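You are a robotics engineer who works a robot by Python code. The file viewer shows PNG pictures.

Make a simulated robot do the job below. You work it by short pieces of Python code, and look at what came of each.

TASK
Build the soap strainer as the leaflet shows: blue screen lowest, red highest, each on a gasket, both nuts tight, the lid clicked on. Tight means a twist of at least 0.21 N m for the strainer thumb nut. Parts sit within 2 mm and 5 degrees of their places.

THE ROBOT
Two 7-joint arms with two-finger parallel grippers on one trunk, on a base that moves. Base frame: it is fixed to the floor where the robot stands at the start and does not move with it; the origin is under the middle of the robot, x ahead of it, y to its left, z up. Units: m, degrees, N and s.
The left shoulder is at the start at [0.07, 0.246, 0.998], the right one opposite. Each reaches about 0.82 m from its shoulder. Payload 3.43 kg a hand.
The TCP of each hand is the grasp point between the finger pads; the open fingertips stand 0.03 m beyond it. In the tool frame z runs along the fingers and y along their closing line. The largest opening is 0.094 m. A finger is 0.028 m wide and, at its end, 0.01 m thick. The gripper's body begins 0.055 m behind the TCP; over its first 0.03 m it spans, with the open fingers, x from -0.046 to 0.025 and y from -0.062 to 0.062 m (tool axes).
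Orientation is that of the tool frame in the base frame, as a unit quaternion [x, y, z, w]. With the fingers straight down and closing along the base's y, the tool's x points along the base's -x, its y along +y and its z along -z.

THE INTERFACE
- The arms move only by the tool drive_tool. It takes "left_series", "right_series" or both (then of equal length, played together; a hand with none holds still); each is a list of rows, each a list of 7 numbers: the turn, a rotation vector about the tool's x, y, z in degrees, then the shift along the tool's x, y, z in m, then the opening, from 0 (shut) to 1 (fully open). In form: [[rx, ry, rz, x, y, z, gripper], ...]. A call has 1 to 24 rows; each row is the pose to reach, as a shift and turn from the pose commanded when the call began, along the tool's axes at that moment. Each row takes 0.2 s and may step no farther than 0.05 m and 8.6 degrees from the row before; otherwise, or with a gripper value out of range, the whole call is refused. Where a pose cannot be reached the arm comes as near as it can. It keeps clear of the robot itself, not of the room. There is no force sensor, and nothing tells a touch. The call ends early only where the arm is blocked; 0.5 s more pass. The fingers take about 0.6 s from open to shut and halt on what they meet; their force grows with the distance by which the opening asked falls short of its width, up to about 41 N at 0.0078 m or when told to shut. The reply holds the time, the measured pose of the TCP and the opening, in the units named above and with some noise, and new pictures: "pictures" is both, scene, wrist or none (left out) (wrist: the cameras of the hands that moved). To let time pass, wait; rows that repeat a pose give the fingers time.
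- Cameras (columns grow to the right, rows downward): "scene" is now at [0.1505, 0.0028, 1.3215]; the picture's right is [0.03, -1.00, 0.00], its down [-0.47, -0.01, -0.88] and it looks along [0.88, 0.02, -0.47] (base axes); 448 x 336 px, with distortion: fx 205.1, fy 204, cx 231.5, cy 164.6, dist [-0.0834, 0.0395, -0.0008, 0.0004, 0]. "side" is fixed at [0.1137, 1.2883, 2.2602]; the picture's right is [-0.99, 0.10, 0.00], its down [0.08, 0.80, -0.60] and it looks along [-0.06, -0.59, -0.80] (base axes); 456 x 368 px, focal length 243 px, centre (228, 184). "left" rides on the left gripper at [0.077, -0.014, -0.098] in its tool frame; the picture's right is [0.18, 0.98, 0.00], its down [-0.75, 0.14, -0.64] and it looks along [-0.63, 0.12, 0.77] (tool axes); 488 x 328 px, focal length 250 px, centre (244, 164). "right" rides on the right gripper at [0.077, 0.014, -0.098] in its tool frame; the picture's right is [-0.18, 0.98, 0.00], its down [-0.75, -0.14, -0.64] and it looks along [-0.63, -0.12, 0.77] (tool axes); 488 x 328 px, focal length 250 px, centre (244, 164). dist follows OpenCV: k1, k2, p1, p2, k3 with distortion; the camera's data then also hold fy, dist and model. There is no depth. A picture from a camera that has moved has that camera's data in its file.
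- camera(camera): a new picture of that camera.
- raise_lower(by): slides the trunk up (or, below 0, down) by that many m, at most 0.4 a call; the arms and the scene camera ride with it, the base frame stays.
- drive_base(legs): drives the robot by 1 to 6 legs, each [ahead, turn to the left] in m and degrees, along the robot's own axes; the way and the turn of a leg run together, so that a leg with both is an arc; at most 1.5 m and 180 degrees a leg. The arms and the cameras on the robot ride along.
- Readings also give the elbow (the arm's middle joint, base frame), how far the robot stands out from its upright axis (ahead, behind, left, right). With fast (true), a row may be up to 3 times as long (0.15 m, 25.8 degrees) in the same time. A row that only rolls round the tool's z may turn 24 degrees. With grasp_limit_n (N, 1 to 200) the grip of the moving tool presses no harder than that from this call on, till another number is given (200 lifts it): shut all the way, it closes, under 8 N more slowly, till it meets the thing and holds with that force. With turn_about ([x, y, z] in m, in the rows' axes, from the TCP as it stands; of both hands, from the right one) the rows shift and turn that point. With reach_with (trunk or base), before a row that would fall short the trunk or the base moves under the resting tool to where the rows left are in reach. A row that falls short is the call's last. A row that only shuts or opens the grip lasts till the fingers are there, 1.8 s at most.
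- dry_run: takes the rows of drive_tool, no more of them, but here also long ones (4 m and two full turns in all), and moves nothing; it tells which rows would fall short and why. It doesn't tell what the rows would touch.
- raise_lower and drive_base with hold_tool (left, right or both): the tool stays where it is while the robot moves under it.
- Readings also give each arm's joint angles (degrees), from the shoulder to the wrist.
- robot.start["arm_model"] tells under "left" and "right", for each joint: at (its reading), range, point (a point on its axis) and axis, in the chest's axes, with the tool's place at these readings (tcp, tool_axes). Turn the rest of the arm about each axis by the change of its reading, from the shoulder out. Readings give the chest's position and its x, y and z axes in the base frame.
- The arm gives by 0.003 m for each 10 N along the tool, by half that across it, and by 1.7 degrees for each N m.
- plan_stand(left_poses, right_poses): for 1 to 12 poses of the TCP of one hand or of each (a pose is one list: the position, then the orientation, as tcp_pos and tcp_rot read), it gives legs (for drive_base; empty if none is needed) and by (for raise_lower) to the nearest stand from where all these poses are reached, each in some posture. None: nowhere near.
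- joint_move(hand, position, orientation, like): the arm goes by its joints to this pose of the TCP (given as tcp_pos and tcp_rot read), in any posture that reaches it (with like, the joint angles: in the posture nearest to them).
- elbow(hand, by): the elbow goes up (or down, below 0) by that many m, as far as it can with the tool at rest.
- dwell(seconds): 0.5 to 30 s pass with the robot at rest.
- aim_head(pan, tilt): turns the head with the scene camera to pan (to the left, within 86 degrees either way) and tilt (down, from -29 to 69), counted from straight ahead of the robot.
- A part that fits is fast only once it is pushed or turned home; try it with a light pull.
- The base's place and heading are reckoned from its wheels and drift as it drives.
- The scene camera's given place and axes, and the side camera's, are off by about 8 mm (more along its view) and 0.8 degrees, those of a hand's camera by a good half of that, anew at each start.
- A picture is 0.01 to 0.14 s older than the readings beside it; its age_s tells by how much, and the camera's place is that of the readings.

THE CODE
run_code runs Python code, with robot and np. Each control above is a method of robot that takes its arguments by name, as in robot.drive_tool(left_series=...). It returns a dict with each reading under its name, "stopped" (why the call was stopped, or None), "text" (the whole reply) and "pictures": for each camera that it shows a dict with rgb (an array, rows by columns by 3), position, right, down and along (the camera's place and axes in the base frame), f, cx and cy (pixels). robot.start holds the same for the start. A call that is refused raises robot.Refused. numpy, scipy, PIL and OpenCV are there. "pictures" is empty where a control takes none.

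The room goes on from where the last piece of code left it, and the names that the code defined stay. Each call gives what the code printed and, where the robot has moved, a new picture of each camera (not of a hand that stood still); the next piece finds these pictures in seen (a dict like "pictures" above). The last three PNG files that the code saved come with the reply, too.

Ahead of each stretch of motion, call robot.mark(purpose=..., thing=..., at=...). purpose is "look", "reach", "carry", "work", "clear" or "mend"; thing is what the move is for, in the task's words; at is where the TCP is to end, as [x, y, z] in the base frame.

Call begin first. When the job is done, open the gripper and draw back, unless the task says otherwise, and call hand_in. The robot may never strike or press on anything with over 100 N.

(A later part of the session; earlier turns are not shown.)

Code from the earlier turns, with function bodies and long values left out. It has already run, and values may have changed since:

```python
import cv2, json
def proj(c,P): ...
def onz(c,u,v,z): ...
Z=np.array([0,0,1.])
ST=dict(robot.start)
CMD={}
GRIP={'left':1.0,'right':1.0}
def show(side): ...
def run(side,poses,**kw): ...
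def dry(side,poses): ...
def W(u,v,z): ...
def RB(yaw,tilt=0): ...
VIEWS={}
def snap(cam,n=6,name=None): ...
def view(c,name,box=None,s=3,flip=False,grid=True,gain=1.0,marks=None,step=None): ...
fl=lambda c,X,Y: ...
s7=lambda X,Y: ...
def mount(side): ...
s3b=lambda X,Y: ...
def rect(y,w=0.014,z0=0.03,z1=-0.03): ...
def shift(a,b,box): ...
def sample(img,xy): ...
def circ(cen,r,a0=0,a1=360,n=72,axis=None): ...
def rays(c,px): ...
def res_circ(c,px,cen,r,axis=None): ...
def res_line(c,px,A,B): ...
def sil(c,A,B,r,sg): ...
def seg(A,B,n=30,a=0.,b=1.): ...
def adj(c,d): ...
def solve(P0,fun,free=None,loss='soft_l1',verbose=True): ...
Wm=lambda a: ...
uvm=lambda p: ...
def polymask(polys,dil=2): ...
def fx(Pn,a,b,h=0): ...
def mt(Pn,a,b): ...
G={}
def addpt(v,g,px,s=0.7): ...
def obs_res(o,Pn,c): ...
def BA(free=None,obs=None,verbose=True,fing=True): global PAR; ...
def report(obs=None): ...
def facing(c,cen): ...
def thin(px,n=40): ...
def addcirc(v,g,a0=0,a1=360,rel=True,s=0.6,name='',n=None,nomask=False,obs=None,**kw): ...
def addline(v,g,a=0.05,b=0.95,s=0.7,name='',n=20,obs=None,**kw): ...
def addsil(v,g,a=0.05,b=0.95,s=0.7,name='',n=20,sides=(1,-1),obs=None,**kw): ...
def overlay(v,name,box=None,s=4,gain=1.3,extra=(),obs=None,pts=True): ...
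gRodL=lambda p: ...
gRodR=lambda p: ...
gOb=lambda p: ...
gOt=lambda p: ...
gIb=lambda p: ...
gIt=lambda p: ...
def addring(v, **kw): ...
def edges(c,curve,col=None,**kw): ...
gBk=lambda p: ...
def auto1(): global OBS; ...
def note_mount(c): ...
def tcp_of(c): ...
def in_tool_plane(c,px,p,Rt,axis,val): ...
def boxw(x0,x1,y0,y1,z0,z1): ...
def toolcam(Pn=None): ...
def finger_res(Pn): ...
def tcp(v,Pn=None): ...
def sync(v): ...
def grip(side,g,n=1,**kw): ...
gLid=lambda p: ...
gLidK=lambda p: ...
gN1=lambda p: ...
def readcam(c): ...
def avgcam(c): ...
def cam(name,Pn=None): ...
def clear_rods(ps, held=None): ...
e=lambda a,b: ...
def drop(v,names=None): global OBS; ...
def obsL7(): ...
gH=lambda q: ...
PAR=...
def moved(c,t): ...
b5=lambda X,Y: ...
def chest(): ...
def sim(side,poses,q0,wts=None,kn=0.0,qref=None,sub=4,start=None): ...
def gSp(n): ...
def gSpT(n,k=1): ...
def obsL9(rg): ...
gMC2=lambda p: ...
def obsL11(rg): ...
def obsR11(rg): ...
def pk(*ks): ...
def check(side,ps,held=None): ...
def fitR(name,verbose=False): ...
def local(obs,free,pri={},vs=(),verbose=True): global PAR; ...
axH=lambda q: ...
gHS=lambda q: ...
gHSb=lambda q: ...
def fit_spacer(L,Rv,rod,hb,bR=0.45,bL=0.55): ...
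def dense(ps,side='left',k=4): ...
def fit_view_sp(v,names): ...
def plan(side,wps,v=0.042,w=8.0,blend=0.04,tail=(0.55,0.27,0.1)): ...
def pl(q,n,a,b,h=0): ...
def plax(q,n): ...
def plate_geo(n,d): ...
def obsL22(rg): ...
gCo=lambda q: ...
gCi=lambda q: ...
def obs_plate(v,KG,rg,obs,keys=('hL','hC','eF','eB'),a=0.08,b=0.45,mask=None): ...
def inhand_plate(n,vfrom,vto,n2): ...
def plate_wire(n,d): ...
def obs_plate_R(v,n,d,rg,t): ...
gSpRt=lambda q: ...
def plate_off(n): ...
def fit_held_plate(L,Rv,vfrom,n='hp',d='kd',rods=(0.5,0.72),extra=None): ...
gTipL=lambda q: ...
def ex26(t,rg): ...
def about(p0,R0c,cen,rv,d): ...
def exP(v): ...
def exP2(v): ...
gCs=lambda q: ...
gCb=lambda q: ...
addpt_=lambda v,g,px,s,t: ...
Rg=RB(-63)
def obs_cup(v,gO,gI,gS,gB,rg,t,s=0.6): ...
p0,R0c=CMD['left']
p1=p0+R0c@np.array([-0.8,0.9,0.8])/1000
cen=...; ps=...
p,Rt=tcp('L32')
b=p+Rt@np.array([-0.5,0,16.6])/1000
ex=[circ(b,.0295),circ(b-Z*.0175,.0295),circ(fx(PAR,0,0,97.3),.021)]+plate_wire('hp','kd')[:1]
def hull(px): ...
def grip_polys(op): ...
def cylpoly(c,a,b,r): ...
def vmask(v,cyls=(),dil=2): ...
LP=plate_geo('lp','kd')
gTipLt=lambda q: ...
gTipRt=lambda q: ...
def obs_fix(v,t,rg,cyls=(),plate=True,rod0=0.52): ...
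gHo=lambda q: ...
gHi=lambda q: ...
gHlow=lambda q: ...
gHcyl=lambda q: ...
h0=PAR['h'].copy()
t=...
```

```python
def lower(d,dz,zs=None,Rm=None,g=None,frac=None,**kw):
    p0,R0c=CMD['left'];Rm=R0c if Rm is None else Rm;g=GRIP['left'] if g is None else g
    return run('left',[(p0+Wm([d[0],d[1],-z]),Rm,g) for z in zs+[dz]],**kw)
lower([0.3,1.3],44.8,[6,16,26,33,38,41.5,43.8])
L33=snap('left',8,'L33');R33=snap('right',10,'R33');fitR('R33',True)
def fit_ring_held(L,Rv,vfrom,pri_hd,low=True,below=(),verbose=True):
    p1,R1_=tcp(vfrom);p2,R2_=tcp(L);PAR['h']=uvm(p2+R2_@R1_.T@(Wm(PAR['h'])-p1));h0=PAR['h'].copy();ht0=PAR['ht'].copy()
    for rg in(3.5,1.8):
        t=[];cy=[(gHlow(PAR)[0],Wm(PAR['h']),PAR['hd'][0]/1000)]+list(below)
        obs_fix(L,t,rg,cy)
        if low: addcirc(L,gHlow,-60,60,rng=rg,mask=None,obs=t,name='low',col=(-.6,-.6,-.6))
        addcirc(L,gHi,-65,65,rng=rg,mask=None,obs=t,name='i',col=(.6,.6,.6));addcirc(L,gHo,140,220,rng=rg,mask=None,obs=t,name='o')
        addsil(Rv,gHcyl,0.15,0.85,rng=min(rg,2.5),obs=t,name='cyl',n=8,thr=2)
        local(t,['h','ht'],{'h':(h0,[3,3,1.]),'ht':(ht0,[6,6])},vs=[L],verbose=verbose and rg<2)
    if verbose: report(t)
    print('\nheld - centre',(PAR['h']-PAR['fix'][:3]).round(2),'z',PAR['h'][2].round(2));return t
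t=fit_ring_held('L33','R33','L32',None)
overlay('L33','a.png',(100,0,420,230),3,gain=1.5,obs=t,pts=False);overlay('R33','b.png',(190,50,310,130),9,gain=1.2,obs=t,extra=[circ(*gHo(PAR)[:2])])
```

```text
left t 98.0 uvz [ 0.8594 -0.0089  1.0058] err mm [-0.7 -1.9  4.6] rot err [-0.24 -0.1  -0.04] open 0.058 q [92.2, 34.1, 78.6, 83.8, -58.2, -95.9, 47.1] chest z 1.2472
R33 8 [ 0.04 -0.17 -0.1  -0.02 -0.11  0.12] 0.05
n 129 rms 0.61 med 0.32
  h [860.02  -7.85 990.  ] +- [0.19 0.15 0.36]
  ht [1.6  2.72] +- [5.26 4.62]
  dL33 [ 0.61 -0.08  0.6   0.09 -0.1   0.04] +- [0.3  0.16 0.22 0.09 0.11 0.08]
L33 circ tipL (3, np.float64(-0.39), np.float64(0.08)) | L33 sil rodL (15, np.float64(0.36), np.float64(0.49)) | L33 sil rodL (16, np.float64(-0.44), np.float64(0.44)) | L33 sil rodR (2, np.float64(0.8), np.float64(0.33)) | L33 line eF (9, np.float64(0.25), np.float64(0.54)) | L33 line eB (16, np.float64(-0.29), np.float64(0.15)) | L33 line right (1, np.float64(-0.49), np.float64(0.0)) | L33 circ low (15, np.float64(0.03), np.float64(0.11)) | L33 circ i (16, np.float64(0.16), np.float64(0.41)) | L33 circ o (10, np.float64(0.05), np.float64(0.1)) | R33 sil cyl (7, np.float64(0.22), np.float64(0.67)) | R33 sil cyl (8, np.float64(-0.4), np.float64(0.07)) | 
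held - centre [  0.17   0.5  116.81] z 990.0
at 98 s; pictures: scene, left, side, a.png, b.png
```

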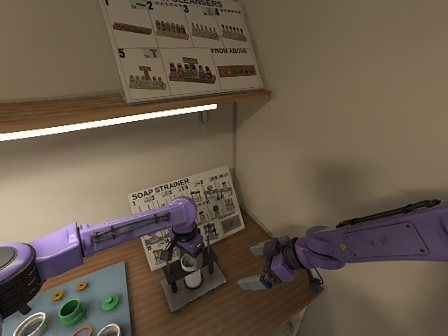

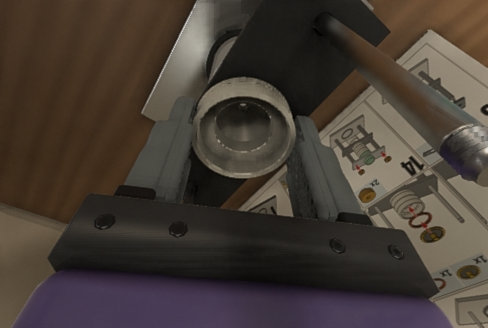

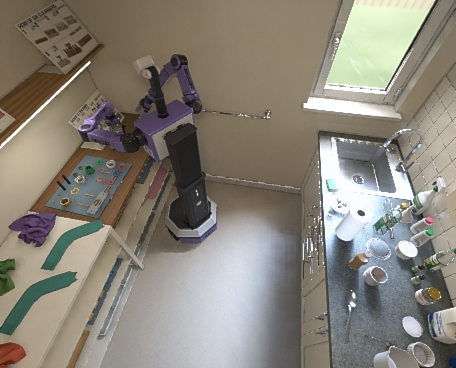

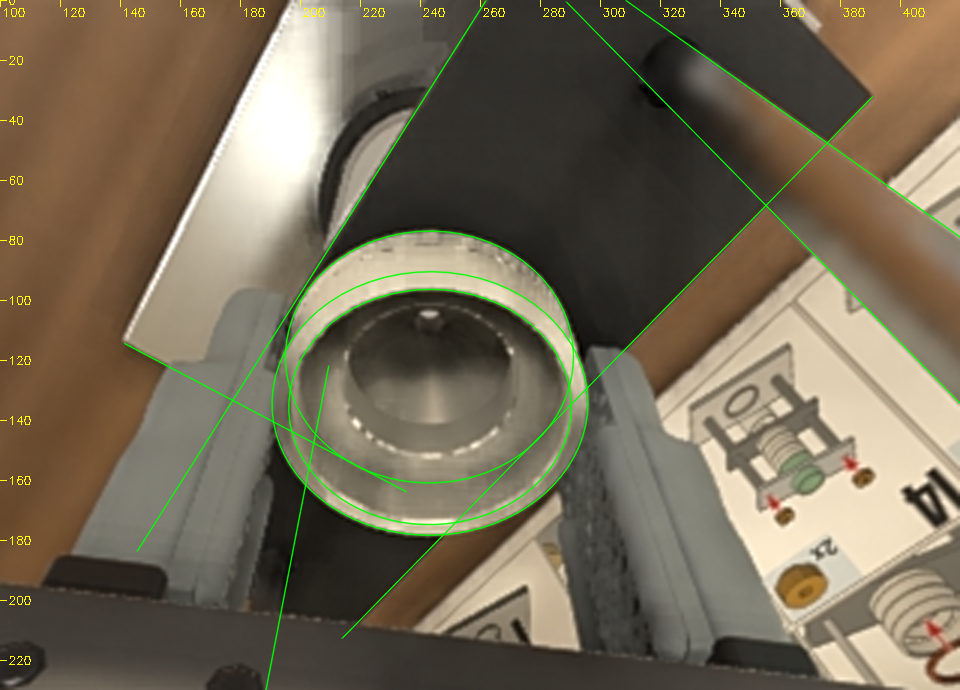

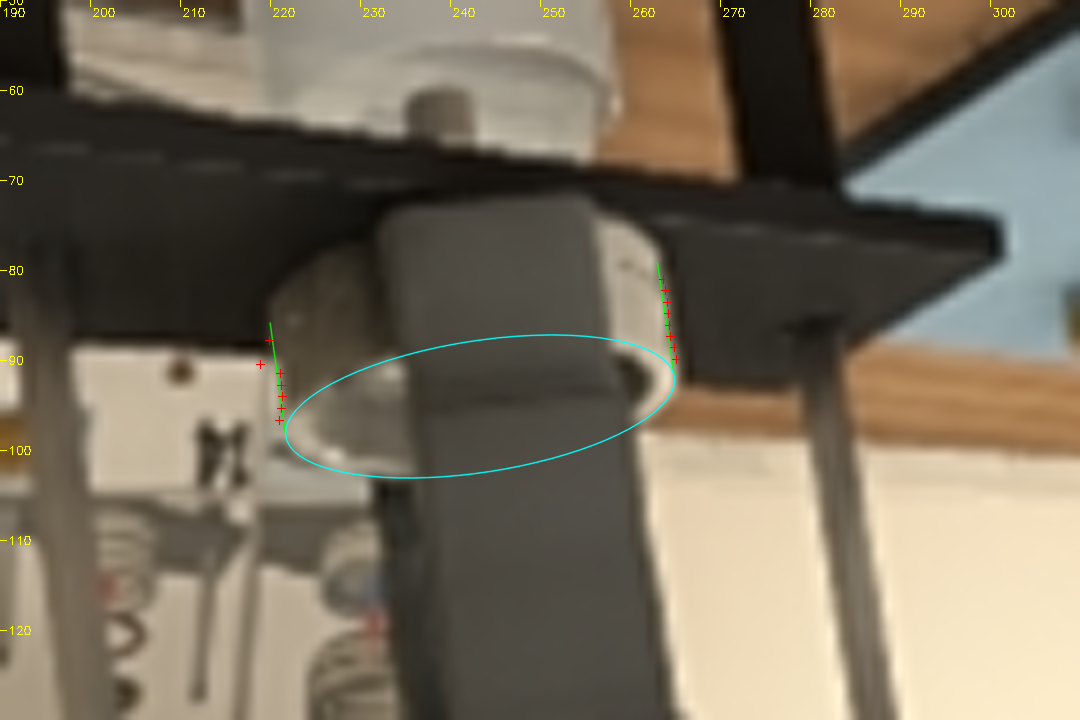

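```python
p0,R0c=CMD['left'];p1=p0+Wm([-0.1,-0.2,-1.6])
run('left',[(p1,R0c,0.0),(p1,R0c,0.0),(p1,R0c,0.78)])
L34=snap('left',8,'L34');R34=snap('right',10,'R34');fitR('R34',True)
t=fit_ring_held('L34','R34','L33',None)
PAR['st0']=PAR['h'].copy()
cR=cam('R22');print('g1 from R',uvm(onz(cR,488-480/8,110-850/8,.881)),'blue',uvm(onz(cR,488-335/8,110-690/8,.893)),'red',uvm(onz(cR,488-213/8,110-605/8,.893)))
Rq=RB(-72);hov=W(.720,.257,.932)
ps=plan('left',[(p1+Z*0.06,R0c,0.78,0.035),(p1+Z*0.12,R0c,0.78),(W(.82,.16,1.11),RB(-67),0.8),(W(.785,.24,.99),Rq,0.8),(hov,Rq,0.8,0.03)],blend=[0,0.03,0.06,0.04],v=0.048)
print(clear_rods(dense(ps)));check('left',ps)
```

```text
left t 99.0 uvz [ 0.8596 -0.0088  1.0014] err mm [-0.5 -1.5  1.8] rot err [-0.07 -0.09 -0.04] open 0.0729 q [91.2, 34.2, 79.8, 83.8, -58.8, -96.6, 47.4] chest z 1.246
R34 8 [-0.14 -0.17 -0.02  0.   -0.08  0.13] 0.06
n 131 rms 0.55 med 0.31
  h [860.08  -7.94 989.69] +- [0.17 0.14 0.37]
  ht [3.57 1.3 ] +- [5.04 4.73]
  dL34 [ 0.53  0.26  0.68  0.01 -0.02  0.1 ] +- [0.22 0.24 0.23 0.07 0.08 0.11]
L34 sil rodL (15, np.float64(0.19), np.float64(0.18)) | L34 sil rodL (16, np.float64(-0.28), np.float64(0.3)) | L34 sil rodR (1, np.float64(-0.87), np.float64(0.0)) | L34 sil rodR (1, np.float64(0.86), np.float64(0.0)) | L34 line eF (13, np.float64(0.08), np.float64(0.54)) | L34 line eB (14, np.float64(-0.08), np.float64(0.21)) | L34 line eR (5, np.float64(-0.06), np.float64(0.06)) | L34 circ low (15, np.float64(0.07), np.float64(0.09)) | L34 circ i (16, np.float64(0.14), np.float64(0.41)) | L34 circ o (10, np.float64(0.05), np.float64(0.11)) | R34 sil cyl (6, np.float64(-0.17), np.float64(0.28)) | R34 sil cyl (8, np.float64(-0.47), np.float64(0.09)) | 
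held - centre [  0.23   0.41 116.5 ] z 989.69
g1 from R [722.2322 252.4166 881.    ] blue [725.4913 325.5686 893.    ] red [728.1658 405.4209 893.    ]
(np.float64(11.8), 3, 'R', 1)
elbow low [ 655.  567. 1233.] elbow end [ 655.  567. 1233.] q end [ 86.  92.  66. 140. -87. -86.  36.] rods (np.float64(11.8), 0, 'R', 1)
15 rows; every row is in reach
at 99 s; pictures: scene, left, side
```

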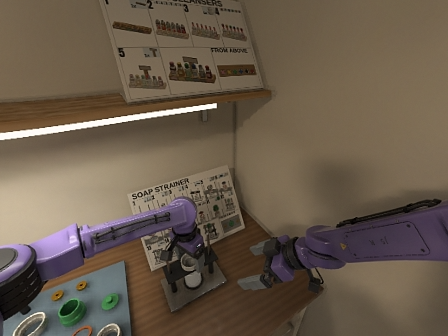

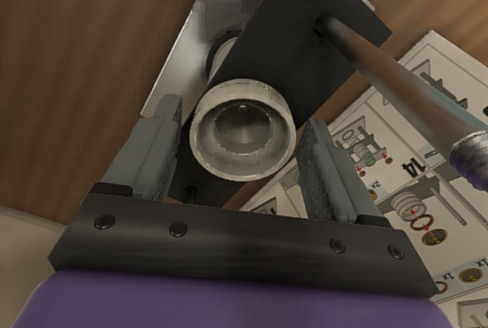

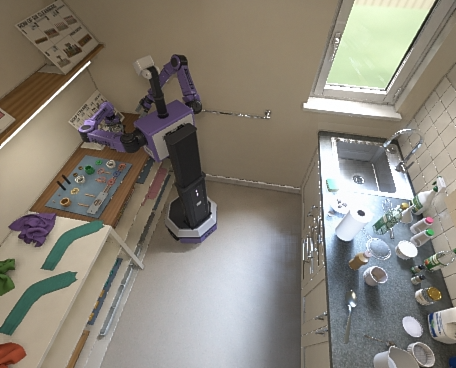

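```python
hov=W(.724,.255,.943)
ps=plan('left',[(p1+Z*0.06,R0c,0.78,0.035),(p1+Z*0.12,R0c,0.78),(W(.82,.16,1.11),RB(-67),0.72),(W(.785,.235,1.0),Rq,0.68),(hov,Rq,0.68,0.03)],blend=[0,0.03,0.06,0.04],v=0.048)
check('left',ps)
robot.mark(purpose='reach',thing='gasket',at=W(.722,.253,.908).tolist())
run('left',ps)
L35=snap('left',10,'L35');R35=snap('right',12,'R35');fitR('R35',True)
view(L35,'a.png',(60,0,440,230),4,gain=1.3)
view(R35,'b.png',(340,0,488,90),8,flip=True,gain=1.3)
```

```text
elbow low [ 654.  568. 1234.] elbow end [ 654.  568. 1234.] q end [ 87.  92.  68. 140. -84. -88.  36.] rods (np.float64(11.8), 0, 'R', 1)
15 rows; every row is in reach
left t 102.5 uvz [0.7233 0.2516 0.9465] err mm [-0.7 -3.4  3.5] rot err [-0.16 -0.    0.03] open 0.0635 q [90.9, 91.7, 64.1, 140.0, -83.9, -88.1, 36.7] chest z 1.2499
R35 8 [-0.04  0.02  0.05  0.01 -0.09  0.13] 0.03
at 102 s; pictures: scene, left, side, a.png, b.png
```

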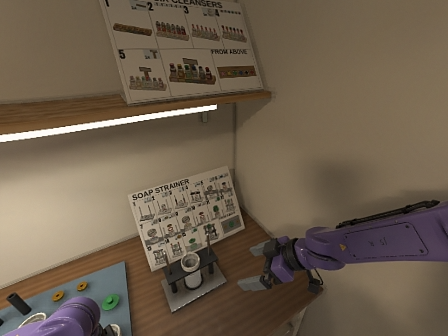

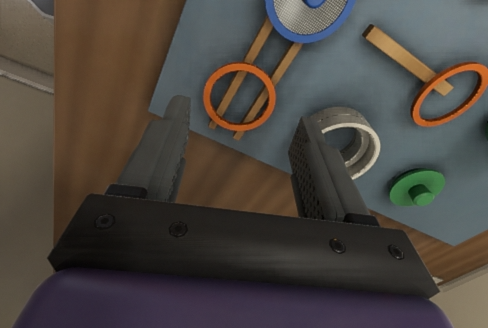

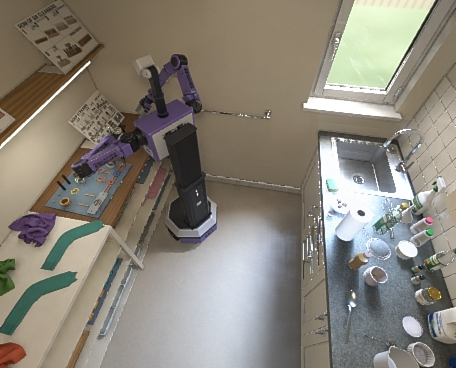

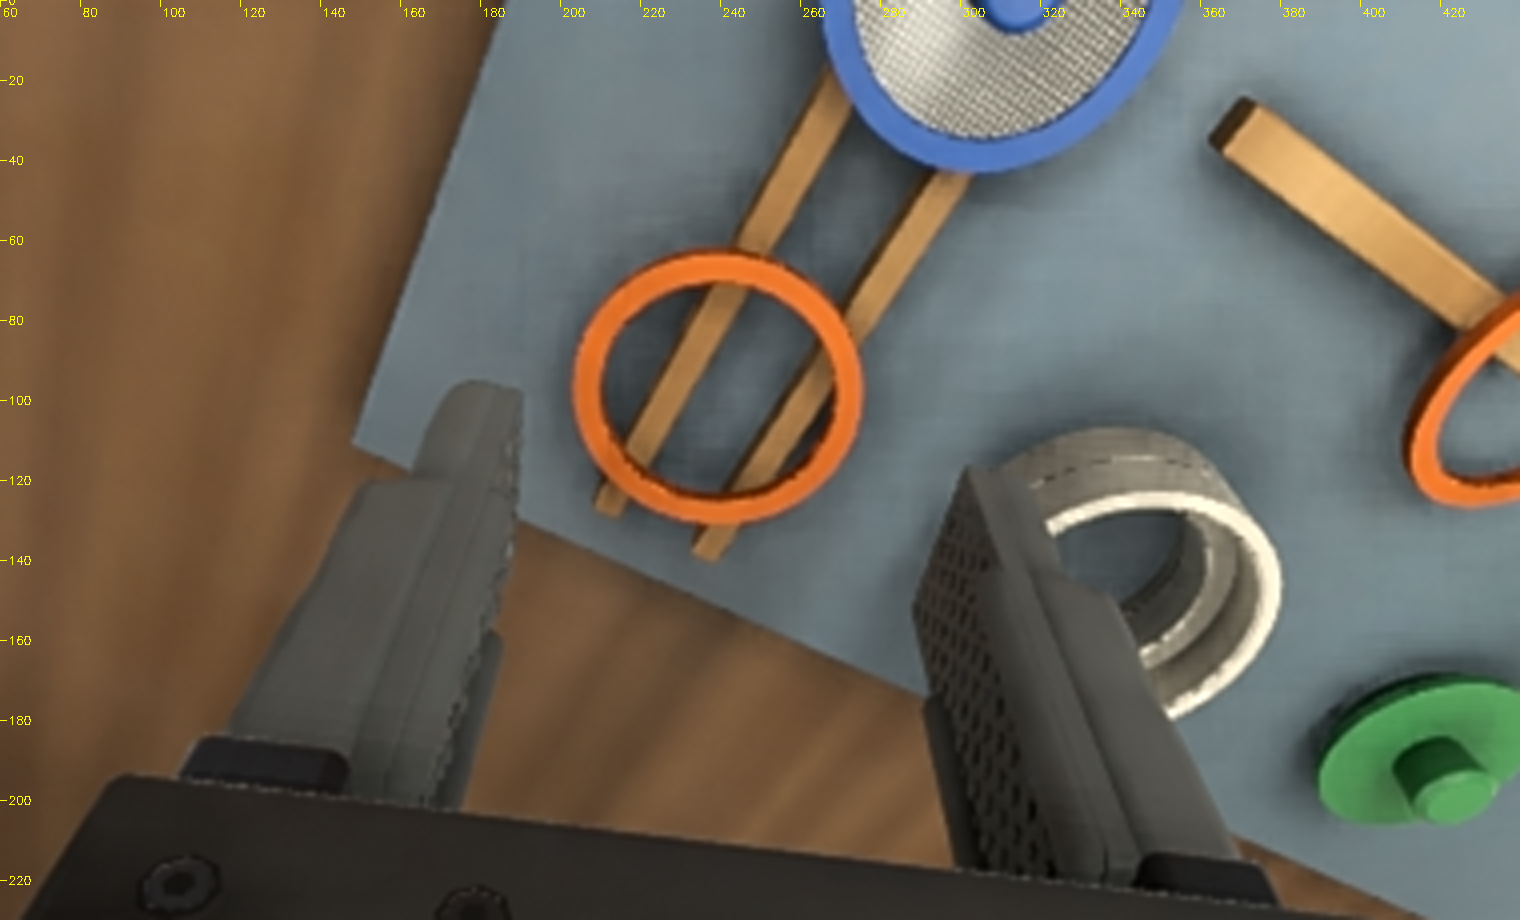

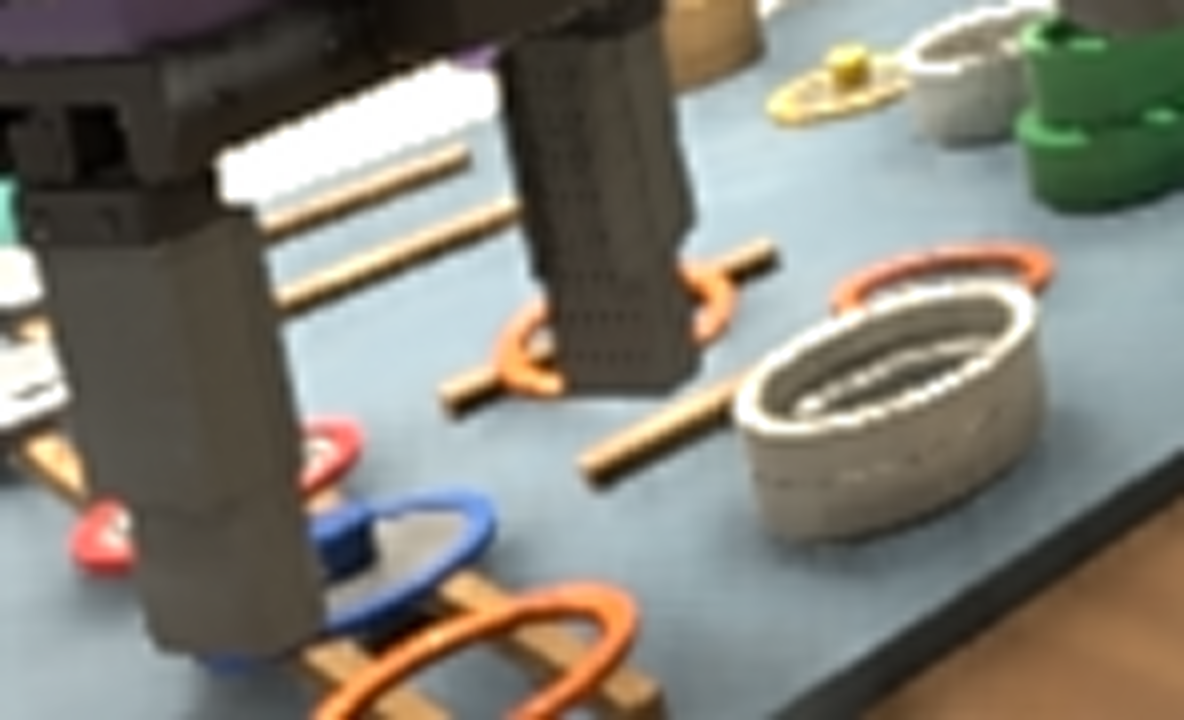

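```python
def axn(q,n):
    x=q[n];return Z if len(x)<5 else Wm([x[3],x[4],1000])/np.linalg.norm(Wm([x[3],x[4],1000]))
def ringG(n,d):
    c0=lambda q:Wm(q[n][:3]);lo=lambda q:c0(q)-axn(q,n)*q[d][2]/1000
    return dict(ot=lambda q:(c0(q),q[d][0]/1000,axn(q,n)),it=lambda q:(c0(q),q[d][1]/1000,axn(q,n)),ob=lambda q:(lo(q),q[d][0]/1000,axn(q,n)),ib=lambda q:(lo(q),q[d][1]/1000,axn(q,n)))
ORG=np.array([.75,0,-.65])
def obs_ring(v,g,rg,t,col=ORG,mask=None,s=0.6,thr=4):
    col=np.array(col)
    addcirc(v,g['ob'],-75,75,rng=rg,mask=mask,obs=t,name='ob',col=-col,s=s,thr=thr);addcirc(v,g['ot'],100,260,rng=rg,mask=mask,obs=t,name='ot',col=-col,s=s,thr=thr)
    addcirc(v,g['it'],-75,75,rng=rg,mask=mask,obs=t,name='it',col=col,s=s,thr=thr);addcirc(v,g['ib'],105,255,rng=rg,mask=mask,obs=t,name='ib',col=col,s=s,thr=thr)
PAR['gd']=np.array([25,20.5,3.]);PAR['g1']=uvm(onz(cam('L35'),239.5,98.5,.8814));print(PAR['g1']);GG1=ringG('g1','gd')
ORG2=np.array([.6,-.55,-.55])
for rg in(4,2,1.6):
    t=[];m=vmask('L35')
    obs_ring('L35',GG1,rg,t,col=ORG2,mask=m);obs_ring('R35',GG1,min(rg,2.5),t,col=ORG2,s=1.0)
    addline('L35',lambda p:(mt(p,-390,0),mt(p,-60,0)),0,1,rng=rg,name='matright',col=(-.5,0,.7),mask=m,obs=t,n=50)
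    addcirc('L35',gLid,100,260,rng=rg,col=(0,-1,.7),name='lid',mask=m,obs=t)
    local(t,['g1','gd'],{'gd':([25,20.5,3],[2,2,1.5])},vs=['L35'],verbose=rg<1.8)
report(t);overlay('L35','a.png',(195,55,285,140),10,obs=t,gain=1.1);overlay('R35','b.png',(395,0,465,30),14,obs=t,gain=1.1)
p,Rt=tcp('L35');print('\n',uvm(p),uvm(p-CMD['left'][0]))
```

```text
[720.8042 252.5587 881.4   ]
n 136 rms 0.65 med 0.29
  gd [25.76 20.29  1.43] +- [0.15 0.13 0.55]
  g1 [721.38 253.11 881.96] +- [0.4  0.38 0.46]
  dL35 [ 0.56 -0.64 -0.05  0.07  0.05 -0.05] +- [0.54 0.56 0.46 0.11 0.09 0.11]
L35 circ ob (18, np.float64(-0.09), np.float64(0.36)) | L35 circ ot (18, np.float64(0.05), np.float64(0.72)) | L35 circ it (18, np.float64(0.11), np.float64(0.27)) | L35 circ ib (18, np.float64(-0.13), np.float64(0.16)) | R35 circ ob (5, np.float64(-0.08), np.float64(0.04)) | R35 circ ot (15, np.float64(-0.11), np.float64(0.66)) | R35 circ it (5, np.float64(0.36), np.float64(0.87)) | R35 circ ib (14, np.float64(0.01), np.float64(0.13)) | L35 circ lid (16, np.float64(-0.02), np.float64(0.19)) | 
 [723.6699 253.9753 947.3016] [-0.3301 -1.0247  4.3016]
at 102 s; pictures: a.png, b.png
```

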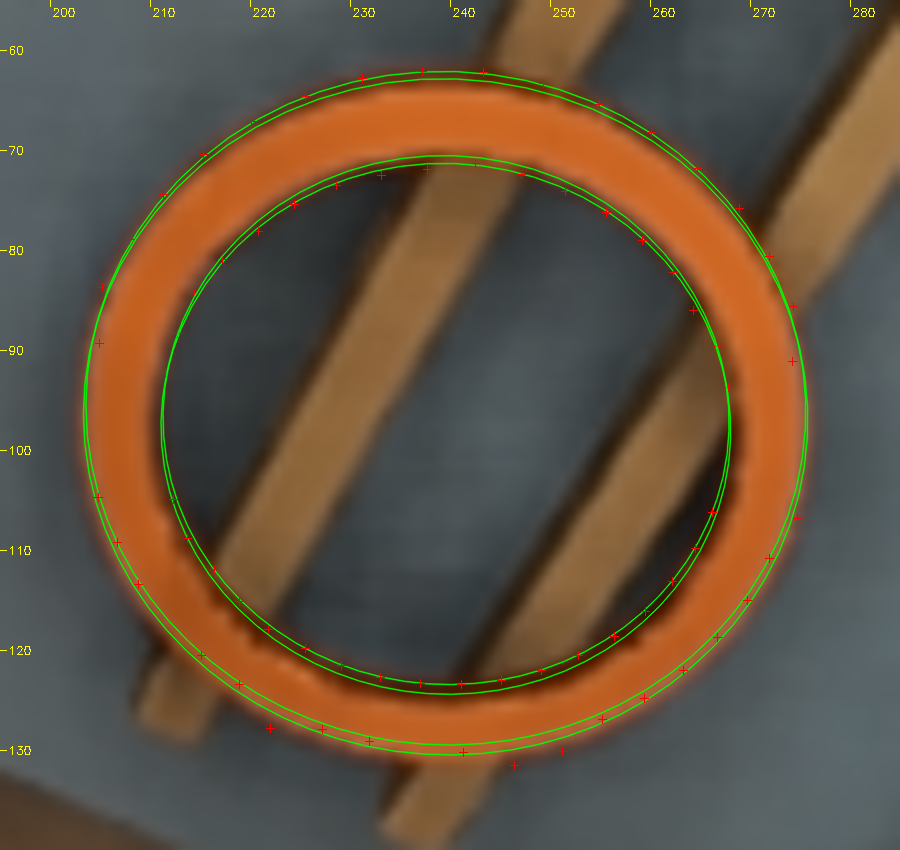

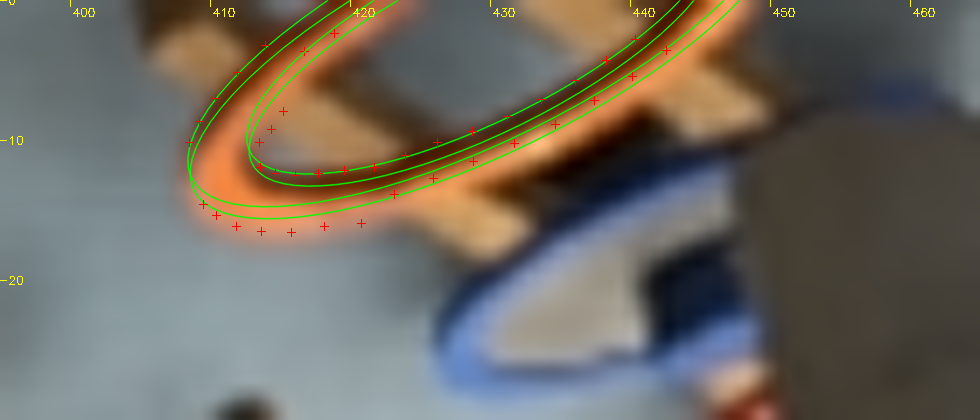

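```python
LUM=np.array([.58,.58,.58])
for rg in(2,1.6):
    t=[];m=vmask('L35')
    obs_ring('L35',GG1,rg,t,col=np.array([.9,.1,-.35]),mask=m);obs_ring('R35',GG1,min(rg,2.5),t,col=np.array([.9,-.1,-.4]),s=1.0)
    addline('L35',lambda p:(mt(p,-390,0),mt(p,-60,0)),0,1,rng=rg+1,name='matright',col=(.5,0,-.7),mask=m,obs=t,n=50)
    addcirc('L35',gLid,100,260,rng=rg,col=(0,-1,.7),name='lid',mask=m,obs=t)
    local(t,['g1','gd'],{'gd':([25,20.5,3],[2,2,.4])},vs=['L35'],verbose=rg<1.8)
p,Rt=tcp('L35');p0,R0c=CMD['left']
want=Wm([PAR['g1'][0],PAR['g1'][1],PAR['g1'][2]-3+30]);d=uvm(want-p);print(d)
Rq=RB(-72)
lower([d[0]+0.2,d[1]-0.3],-d[2]-1.8,[5,14,23,29,33],Rm=Rq,g=0.66)
L36=snap('left',8,'L36');R36=snap('right',10,'R36');fitR('R36',True)
for rg in(5,2):
    t=[];m=vmask('L36');obs_ring('L36',GG1,rg,t,col=np.array([.9,.1,-.35]),mask=m)
    addline('L36',lambda p:(mt(p,-390,0),mt(p,-60,0)),0,1,rng=rg+1,name='matright',col=(.5,0,-.7),mask=m,obs=t,n=50)
    local(t,[],vs=['L36'],verbose=rg<3)
p,Rt=tcp('L36');print('in hand',Rt.T@(Wm(PAR['g1'])-p)*1000,uvm(p))
def finger_wire(v):
    p,Rt=tcp(v);o=VIEWS[v]['st']['left_opening']*500;return [p+l@Rt.T for s_ in(1,-1) for l in boxw(-14,14,s_*o,s_*(o+10),30,13)]
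overlay('L36','a.png',(130,40,400,220),4,obs=t,gain=1.2,pts=False);overlay('R36','b.png',(370,0,488,70),10,obs=[],gain=1.5,extra=finger_wire('L36'))
```

```text
n 166 rms 0.4 med 0.17
  gd [25.25 21.16  1.89] +- [0.13 0.12 0.46]
  g1 [721.28 253.68 884.2 ] +- [0.38 0.2  0.34]
  dL35 [ 0.76 -0.85  0.02  0.06  0.04  0.01] +- [0.5  0.46 0.44 0.11 0.08 0.06]
[ -2.4903  -0.4654 -35.9223]
left t 104.0 uvz [0.7205 0.2514 0.9106] err mm [-1.2 -2.8  1.7] rot err [-0.16 -0.    0.03] open 0.0625 q [87.8, 87.9, 60.2, 137.0, -91.4, -81.4, 36.8] chest z 1.2499
R36 9 [ 0.09 -0.12  0.01 -0.01 -0.09  0.1 ] 0.03
n 93 rms 0.49 med 0.31
  dL36 [0.44 0.05 0.06 0.02 0.04 0.  ] +- [0.27 0.24 0.27 0.08 0.1  0.09]
in hand [ 1.0088  0.6565 27.9702] [720.9405 252.5909 912.1759]
at 104 s; pictures: scene, left, side, a.png, b.png
```

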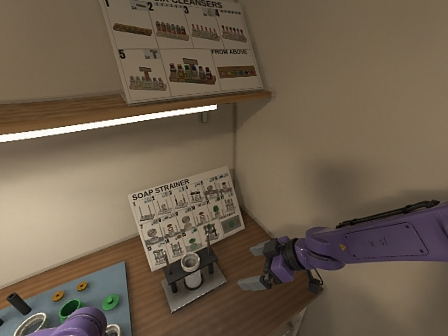

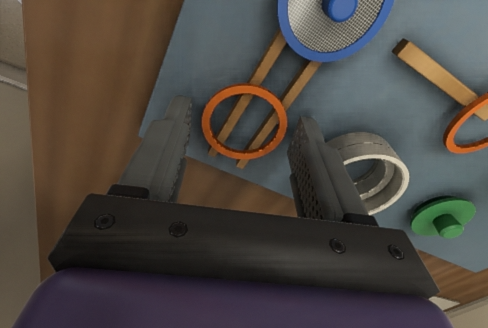

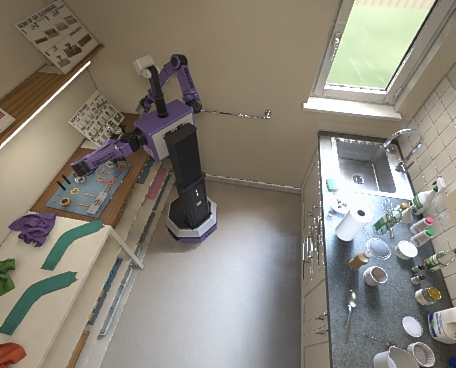

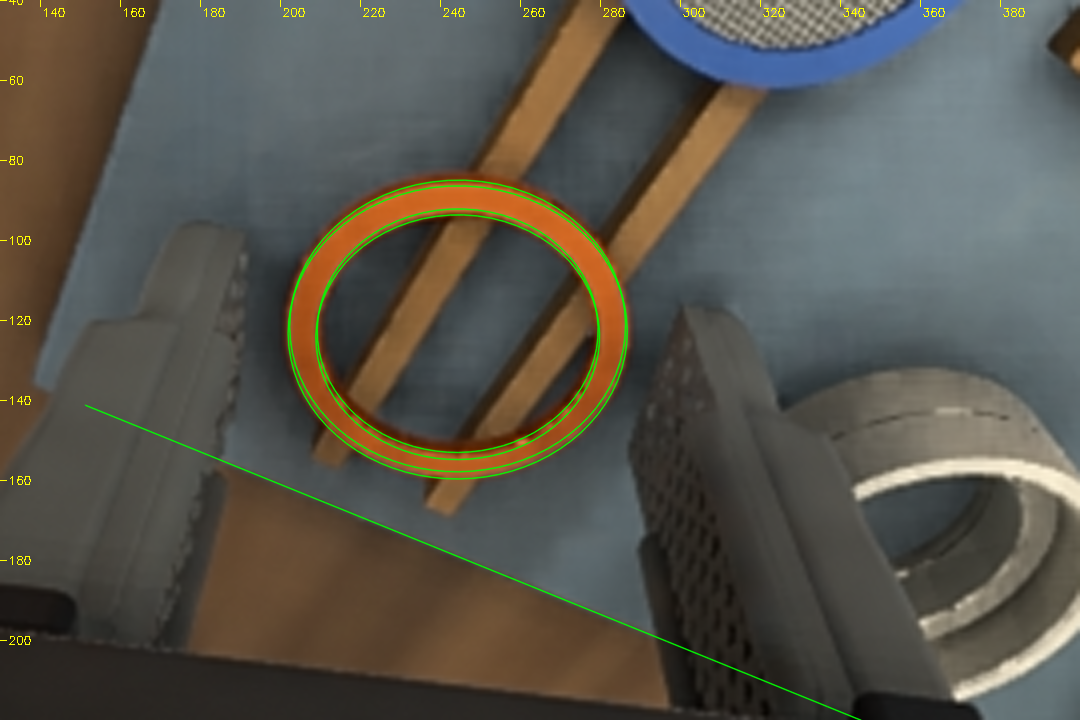

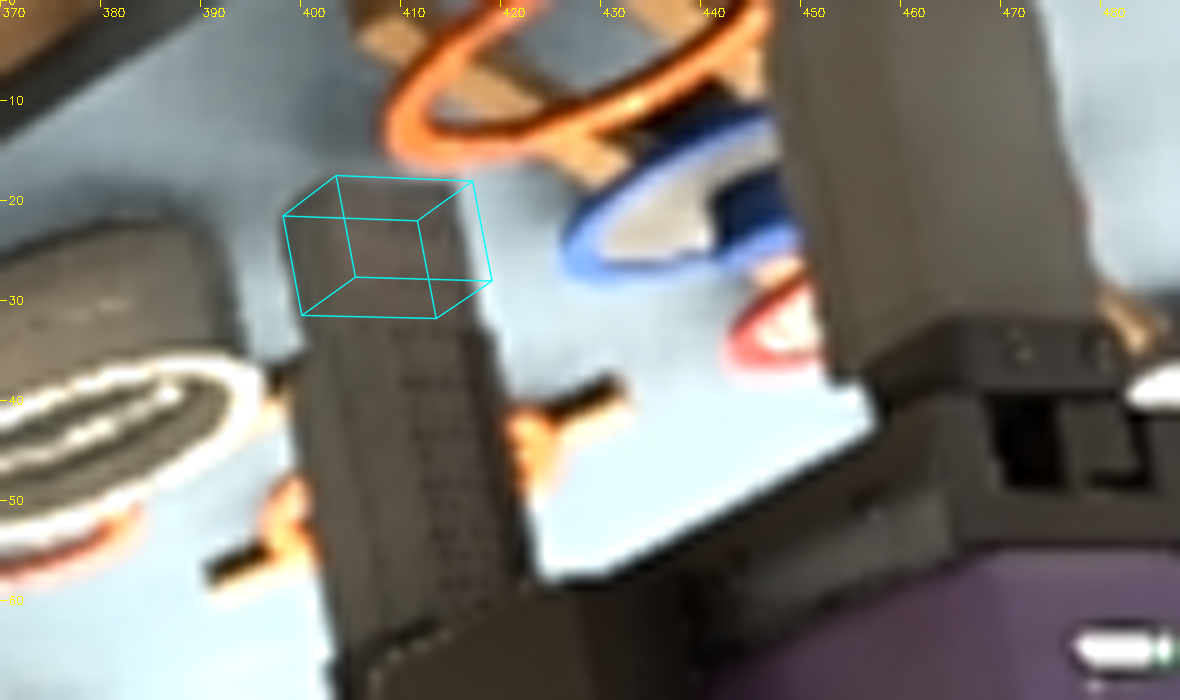

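```python
p0,R0c=CMD['left'];p1=p0+R0c@np.array([0.6,0.4,1.7])/1000
run('left',[(p1,R0c,0.61),(p1,R0c,0.0)],grasp_limit_n=12)
L37=snap('left',10,'L37');R37=snap('right',8,'R37');fitR('R37')
view(L37,'a.png',(170,70,320,180),8,gain=1.2);view(R37,'b.png',(390,0,488,50),12,gain=1.3)
```

```text
left t 105.2 uvz [0.7217 0.2522 0.9099] err mm [-0.2 -2.7  2.7] rot err [-0.16 -0.    0.03] open 0.0498 q [87.7, 88.2, 60.0, 137.0, -91.7, -81.1, 36.5] chest z 1.25
at 105 s; pictures: scene, left, side, a.png, b.png
```

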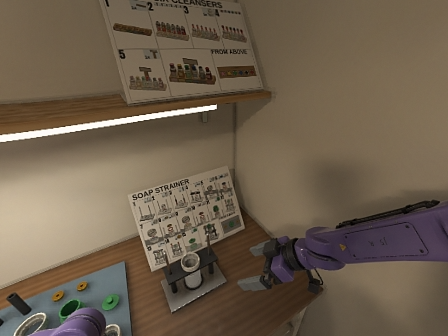

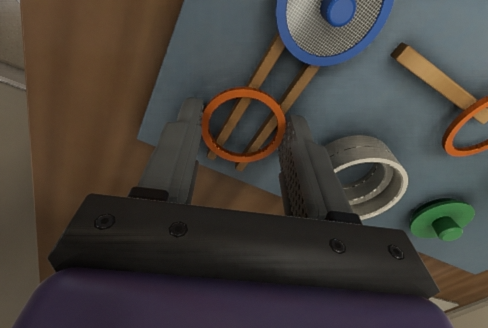

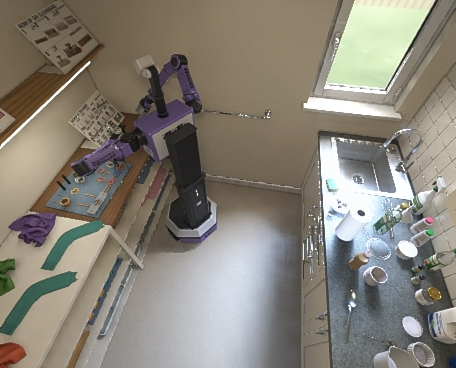

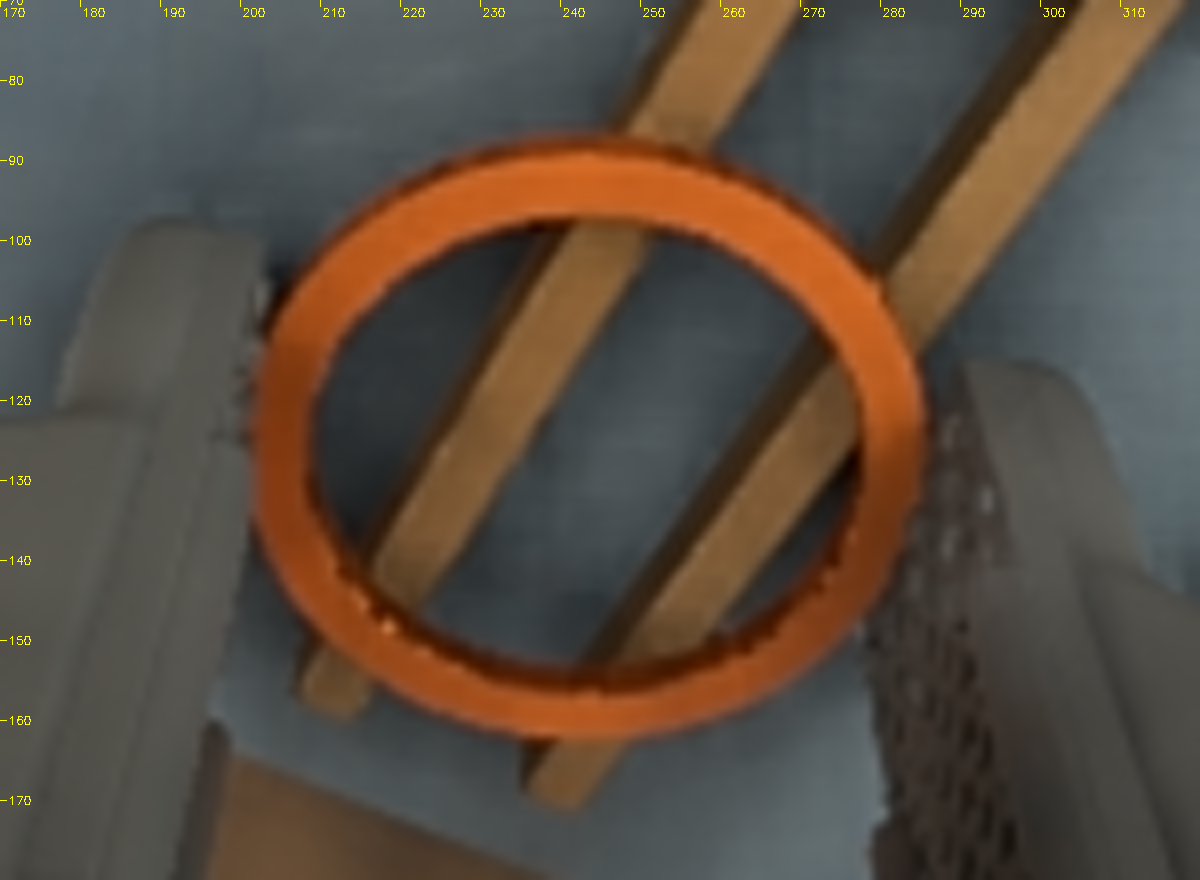

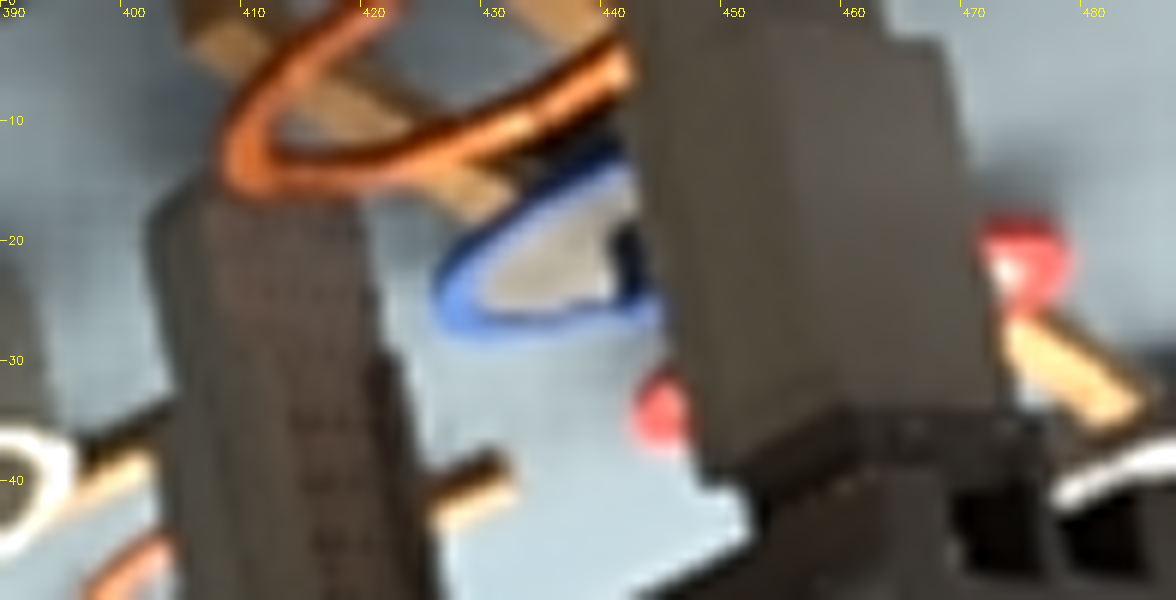

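```python
HGK=ringG('hg','gd');PAR['gd']=np.array([25.0,21.0,3.])
def obs_gasket(v,g,rg,t,mask=None,s=0.6):
    col=np.array([.75,.45,0.0])
    addcirc(v,g['ot'],-70,70,rng=rg,mask=mask,obs=t,name='ot',col=-col,s=s);addcirc(v,g['ot'],120,240,rng=rg,mask=mask,obs=t,name='ot',col=-np.array([.9,.1,-.35]),s=s)
    addcirc(v,g['it'],-80,80,rng=rg,mask=mask,obs=t,name='it',col=np.array([.9,.1,-.35]),s=s);addcirc(v,g['it'],110,250,rng=rg,mask=mask,obs=t,name='it',col=col,s=s)
p,Rt=tcp('L37');PAR['hg']=np.r_[uvm(p)+[0,0,-27],0,0];h0=PAR['hg'].copy()
for rg in(4,1.8):
    t=[];obs_gasket('L37',HGK,rg,t);local(t,['hg','gd'],{'hg':(h0,[4,4,4,8,8]),'gd':([25,21,3],[.1,.6,.1])},verbose=rg<2)
report(t);hb=Rt.T@(Wm(PAR['hg'][:3])-p);print('in hand',hb*1000)
p0,R0c=CMD['left'];Rq=RB(-70)
hov=Wm(PAR['st0']+[0,0,3+7])-Rq@hb+Wm([0.3,1.2,-3.5])
ps=plan('left',[(p0+Z*0.03,R0c,None,0.018),(W(.79,.225,1.01),Rq),(W(.835,.14,1.125),Rq),(hov+Z*0.105,Rq),(hov+Z*0.02,Rq,None,0.035),(hov,Rq,None,0.014)],blend=[0.012,0.05,0.04,0.025,0],v=0.045)
print(clear_rods(dense(ps),25));check('left',ps,25)
```

```text
n 77 rms 0.38 med 0.21
  gd [25.02 20.54  3.  ] +- [0.1  0.12 0.1 ]
  hg [721.13 254.61 885.76  -0.31   1.12] +- [0.21 0.37 0.69 6.24 6.41]
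L37 circ ot (17, np.float64(0.05), np.float64(0.21)) | L37 circ ot (15, np.float64(-0.12), np.float64(0.1)) | L37 circ it (20, np.float64(-0.06), np.float64(0.14)) | L37 circ it (17, np.float64(0.13), np.float64(0.32)) | in hand [ 0.8426  0.0276 25.1627]
(np.float64(14.4), 67, 'R', 1)
elbow low [ 664.  560. 1235.] elbow end [ 777.  313. 1264.] q end [ 94.  34.  78.  84. -56. -97.  40.] rods (np.float64(14.4), 16, 'R', 1)
17 rows; every row is in reach
at 105 s; pictures: scene, side
```

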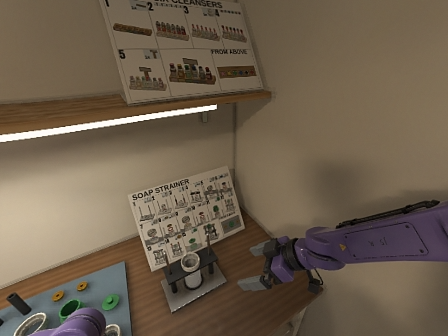

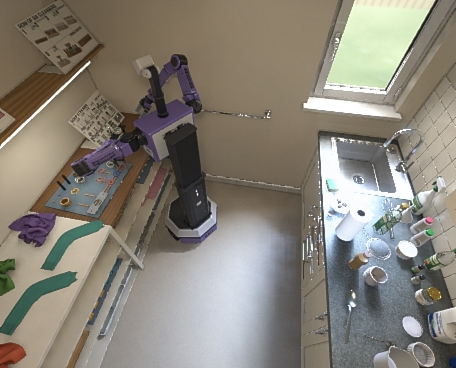

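```python
robot.mark(purpose='carry',thing='gasket',at=(Wm(PAR['st0'])+Z*0.031).tolist())
run('left',ps)
L38=snap('left',10,'L38');R38=snap('right',12,'R38');fitR('R38',True)
p,Rt=tcp('L38');b=p+Rt@hb;s0=Wm(PAR['st0']);print(uvm(b)-PAR['st0'])
ex=[circ(b,.025),circ(s0,.0295),circ(s0,.0264)]
overlay('L38','a.png',(160,50,330,200),7,gain=1.5,extra=ex)
overlay('R38','b.png',(205,65,285,135),12,gain=1.2,extra=ex[:2]+finger_wire('L38')[:2]+finger_wire('L38')[6:8])
```

```text
left t 108.9 uvz [ 0.8606 -0.0091  1.0252] err mm [-0.  -1.5  3.8] rot err [-0.41  0.07 -0.11] open 0.0498 q [93.4, 34.7, 80.2, 84.3, -56.3, -98.6, 41.0] chest z 1.2473
R38 7 [-0.02 -0.21  0.08 -0.02 -0.1   0.11] 0.05
[ 0.2056  1.1468 11.0137]
at 109 s; pictures: scene, left, side, a.png, b.png
```

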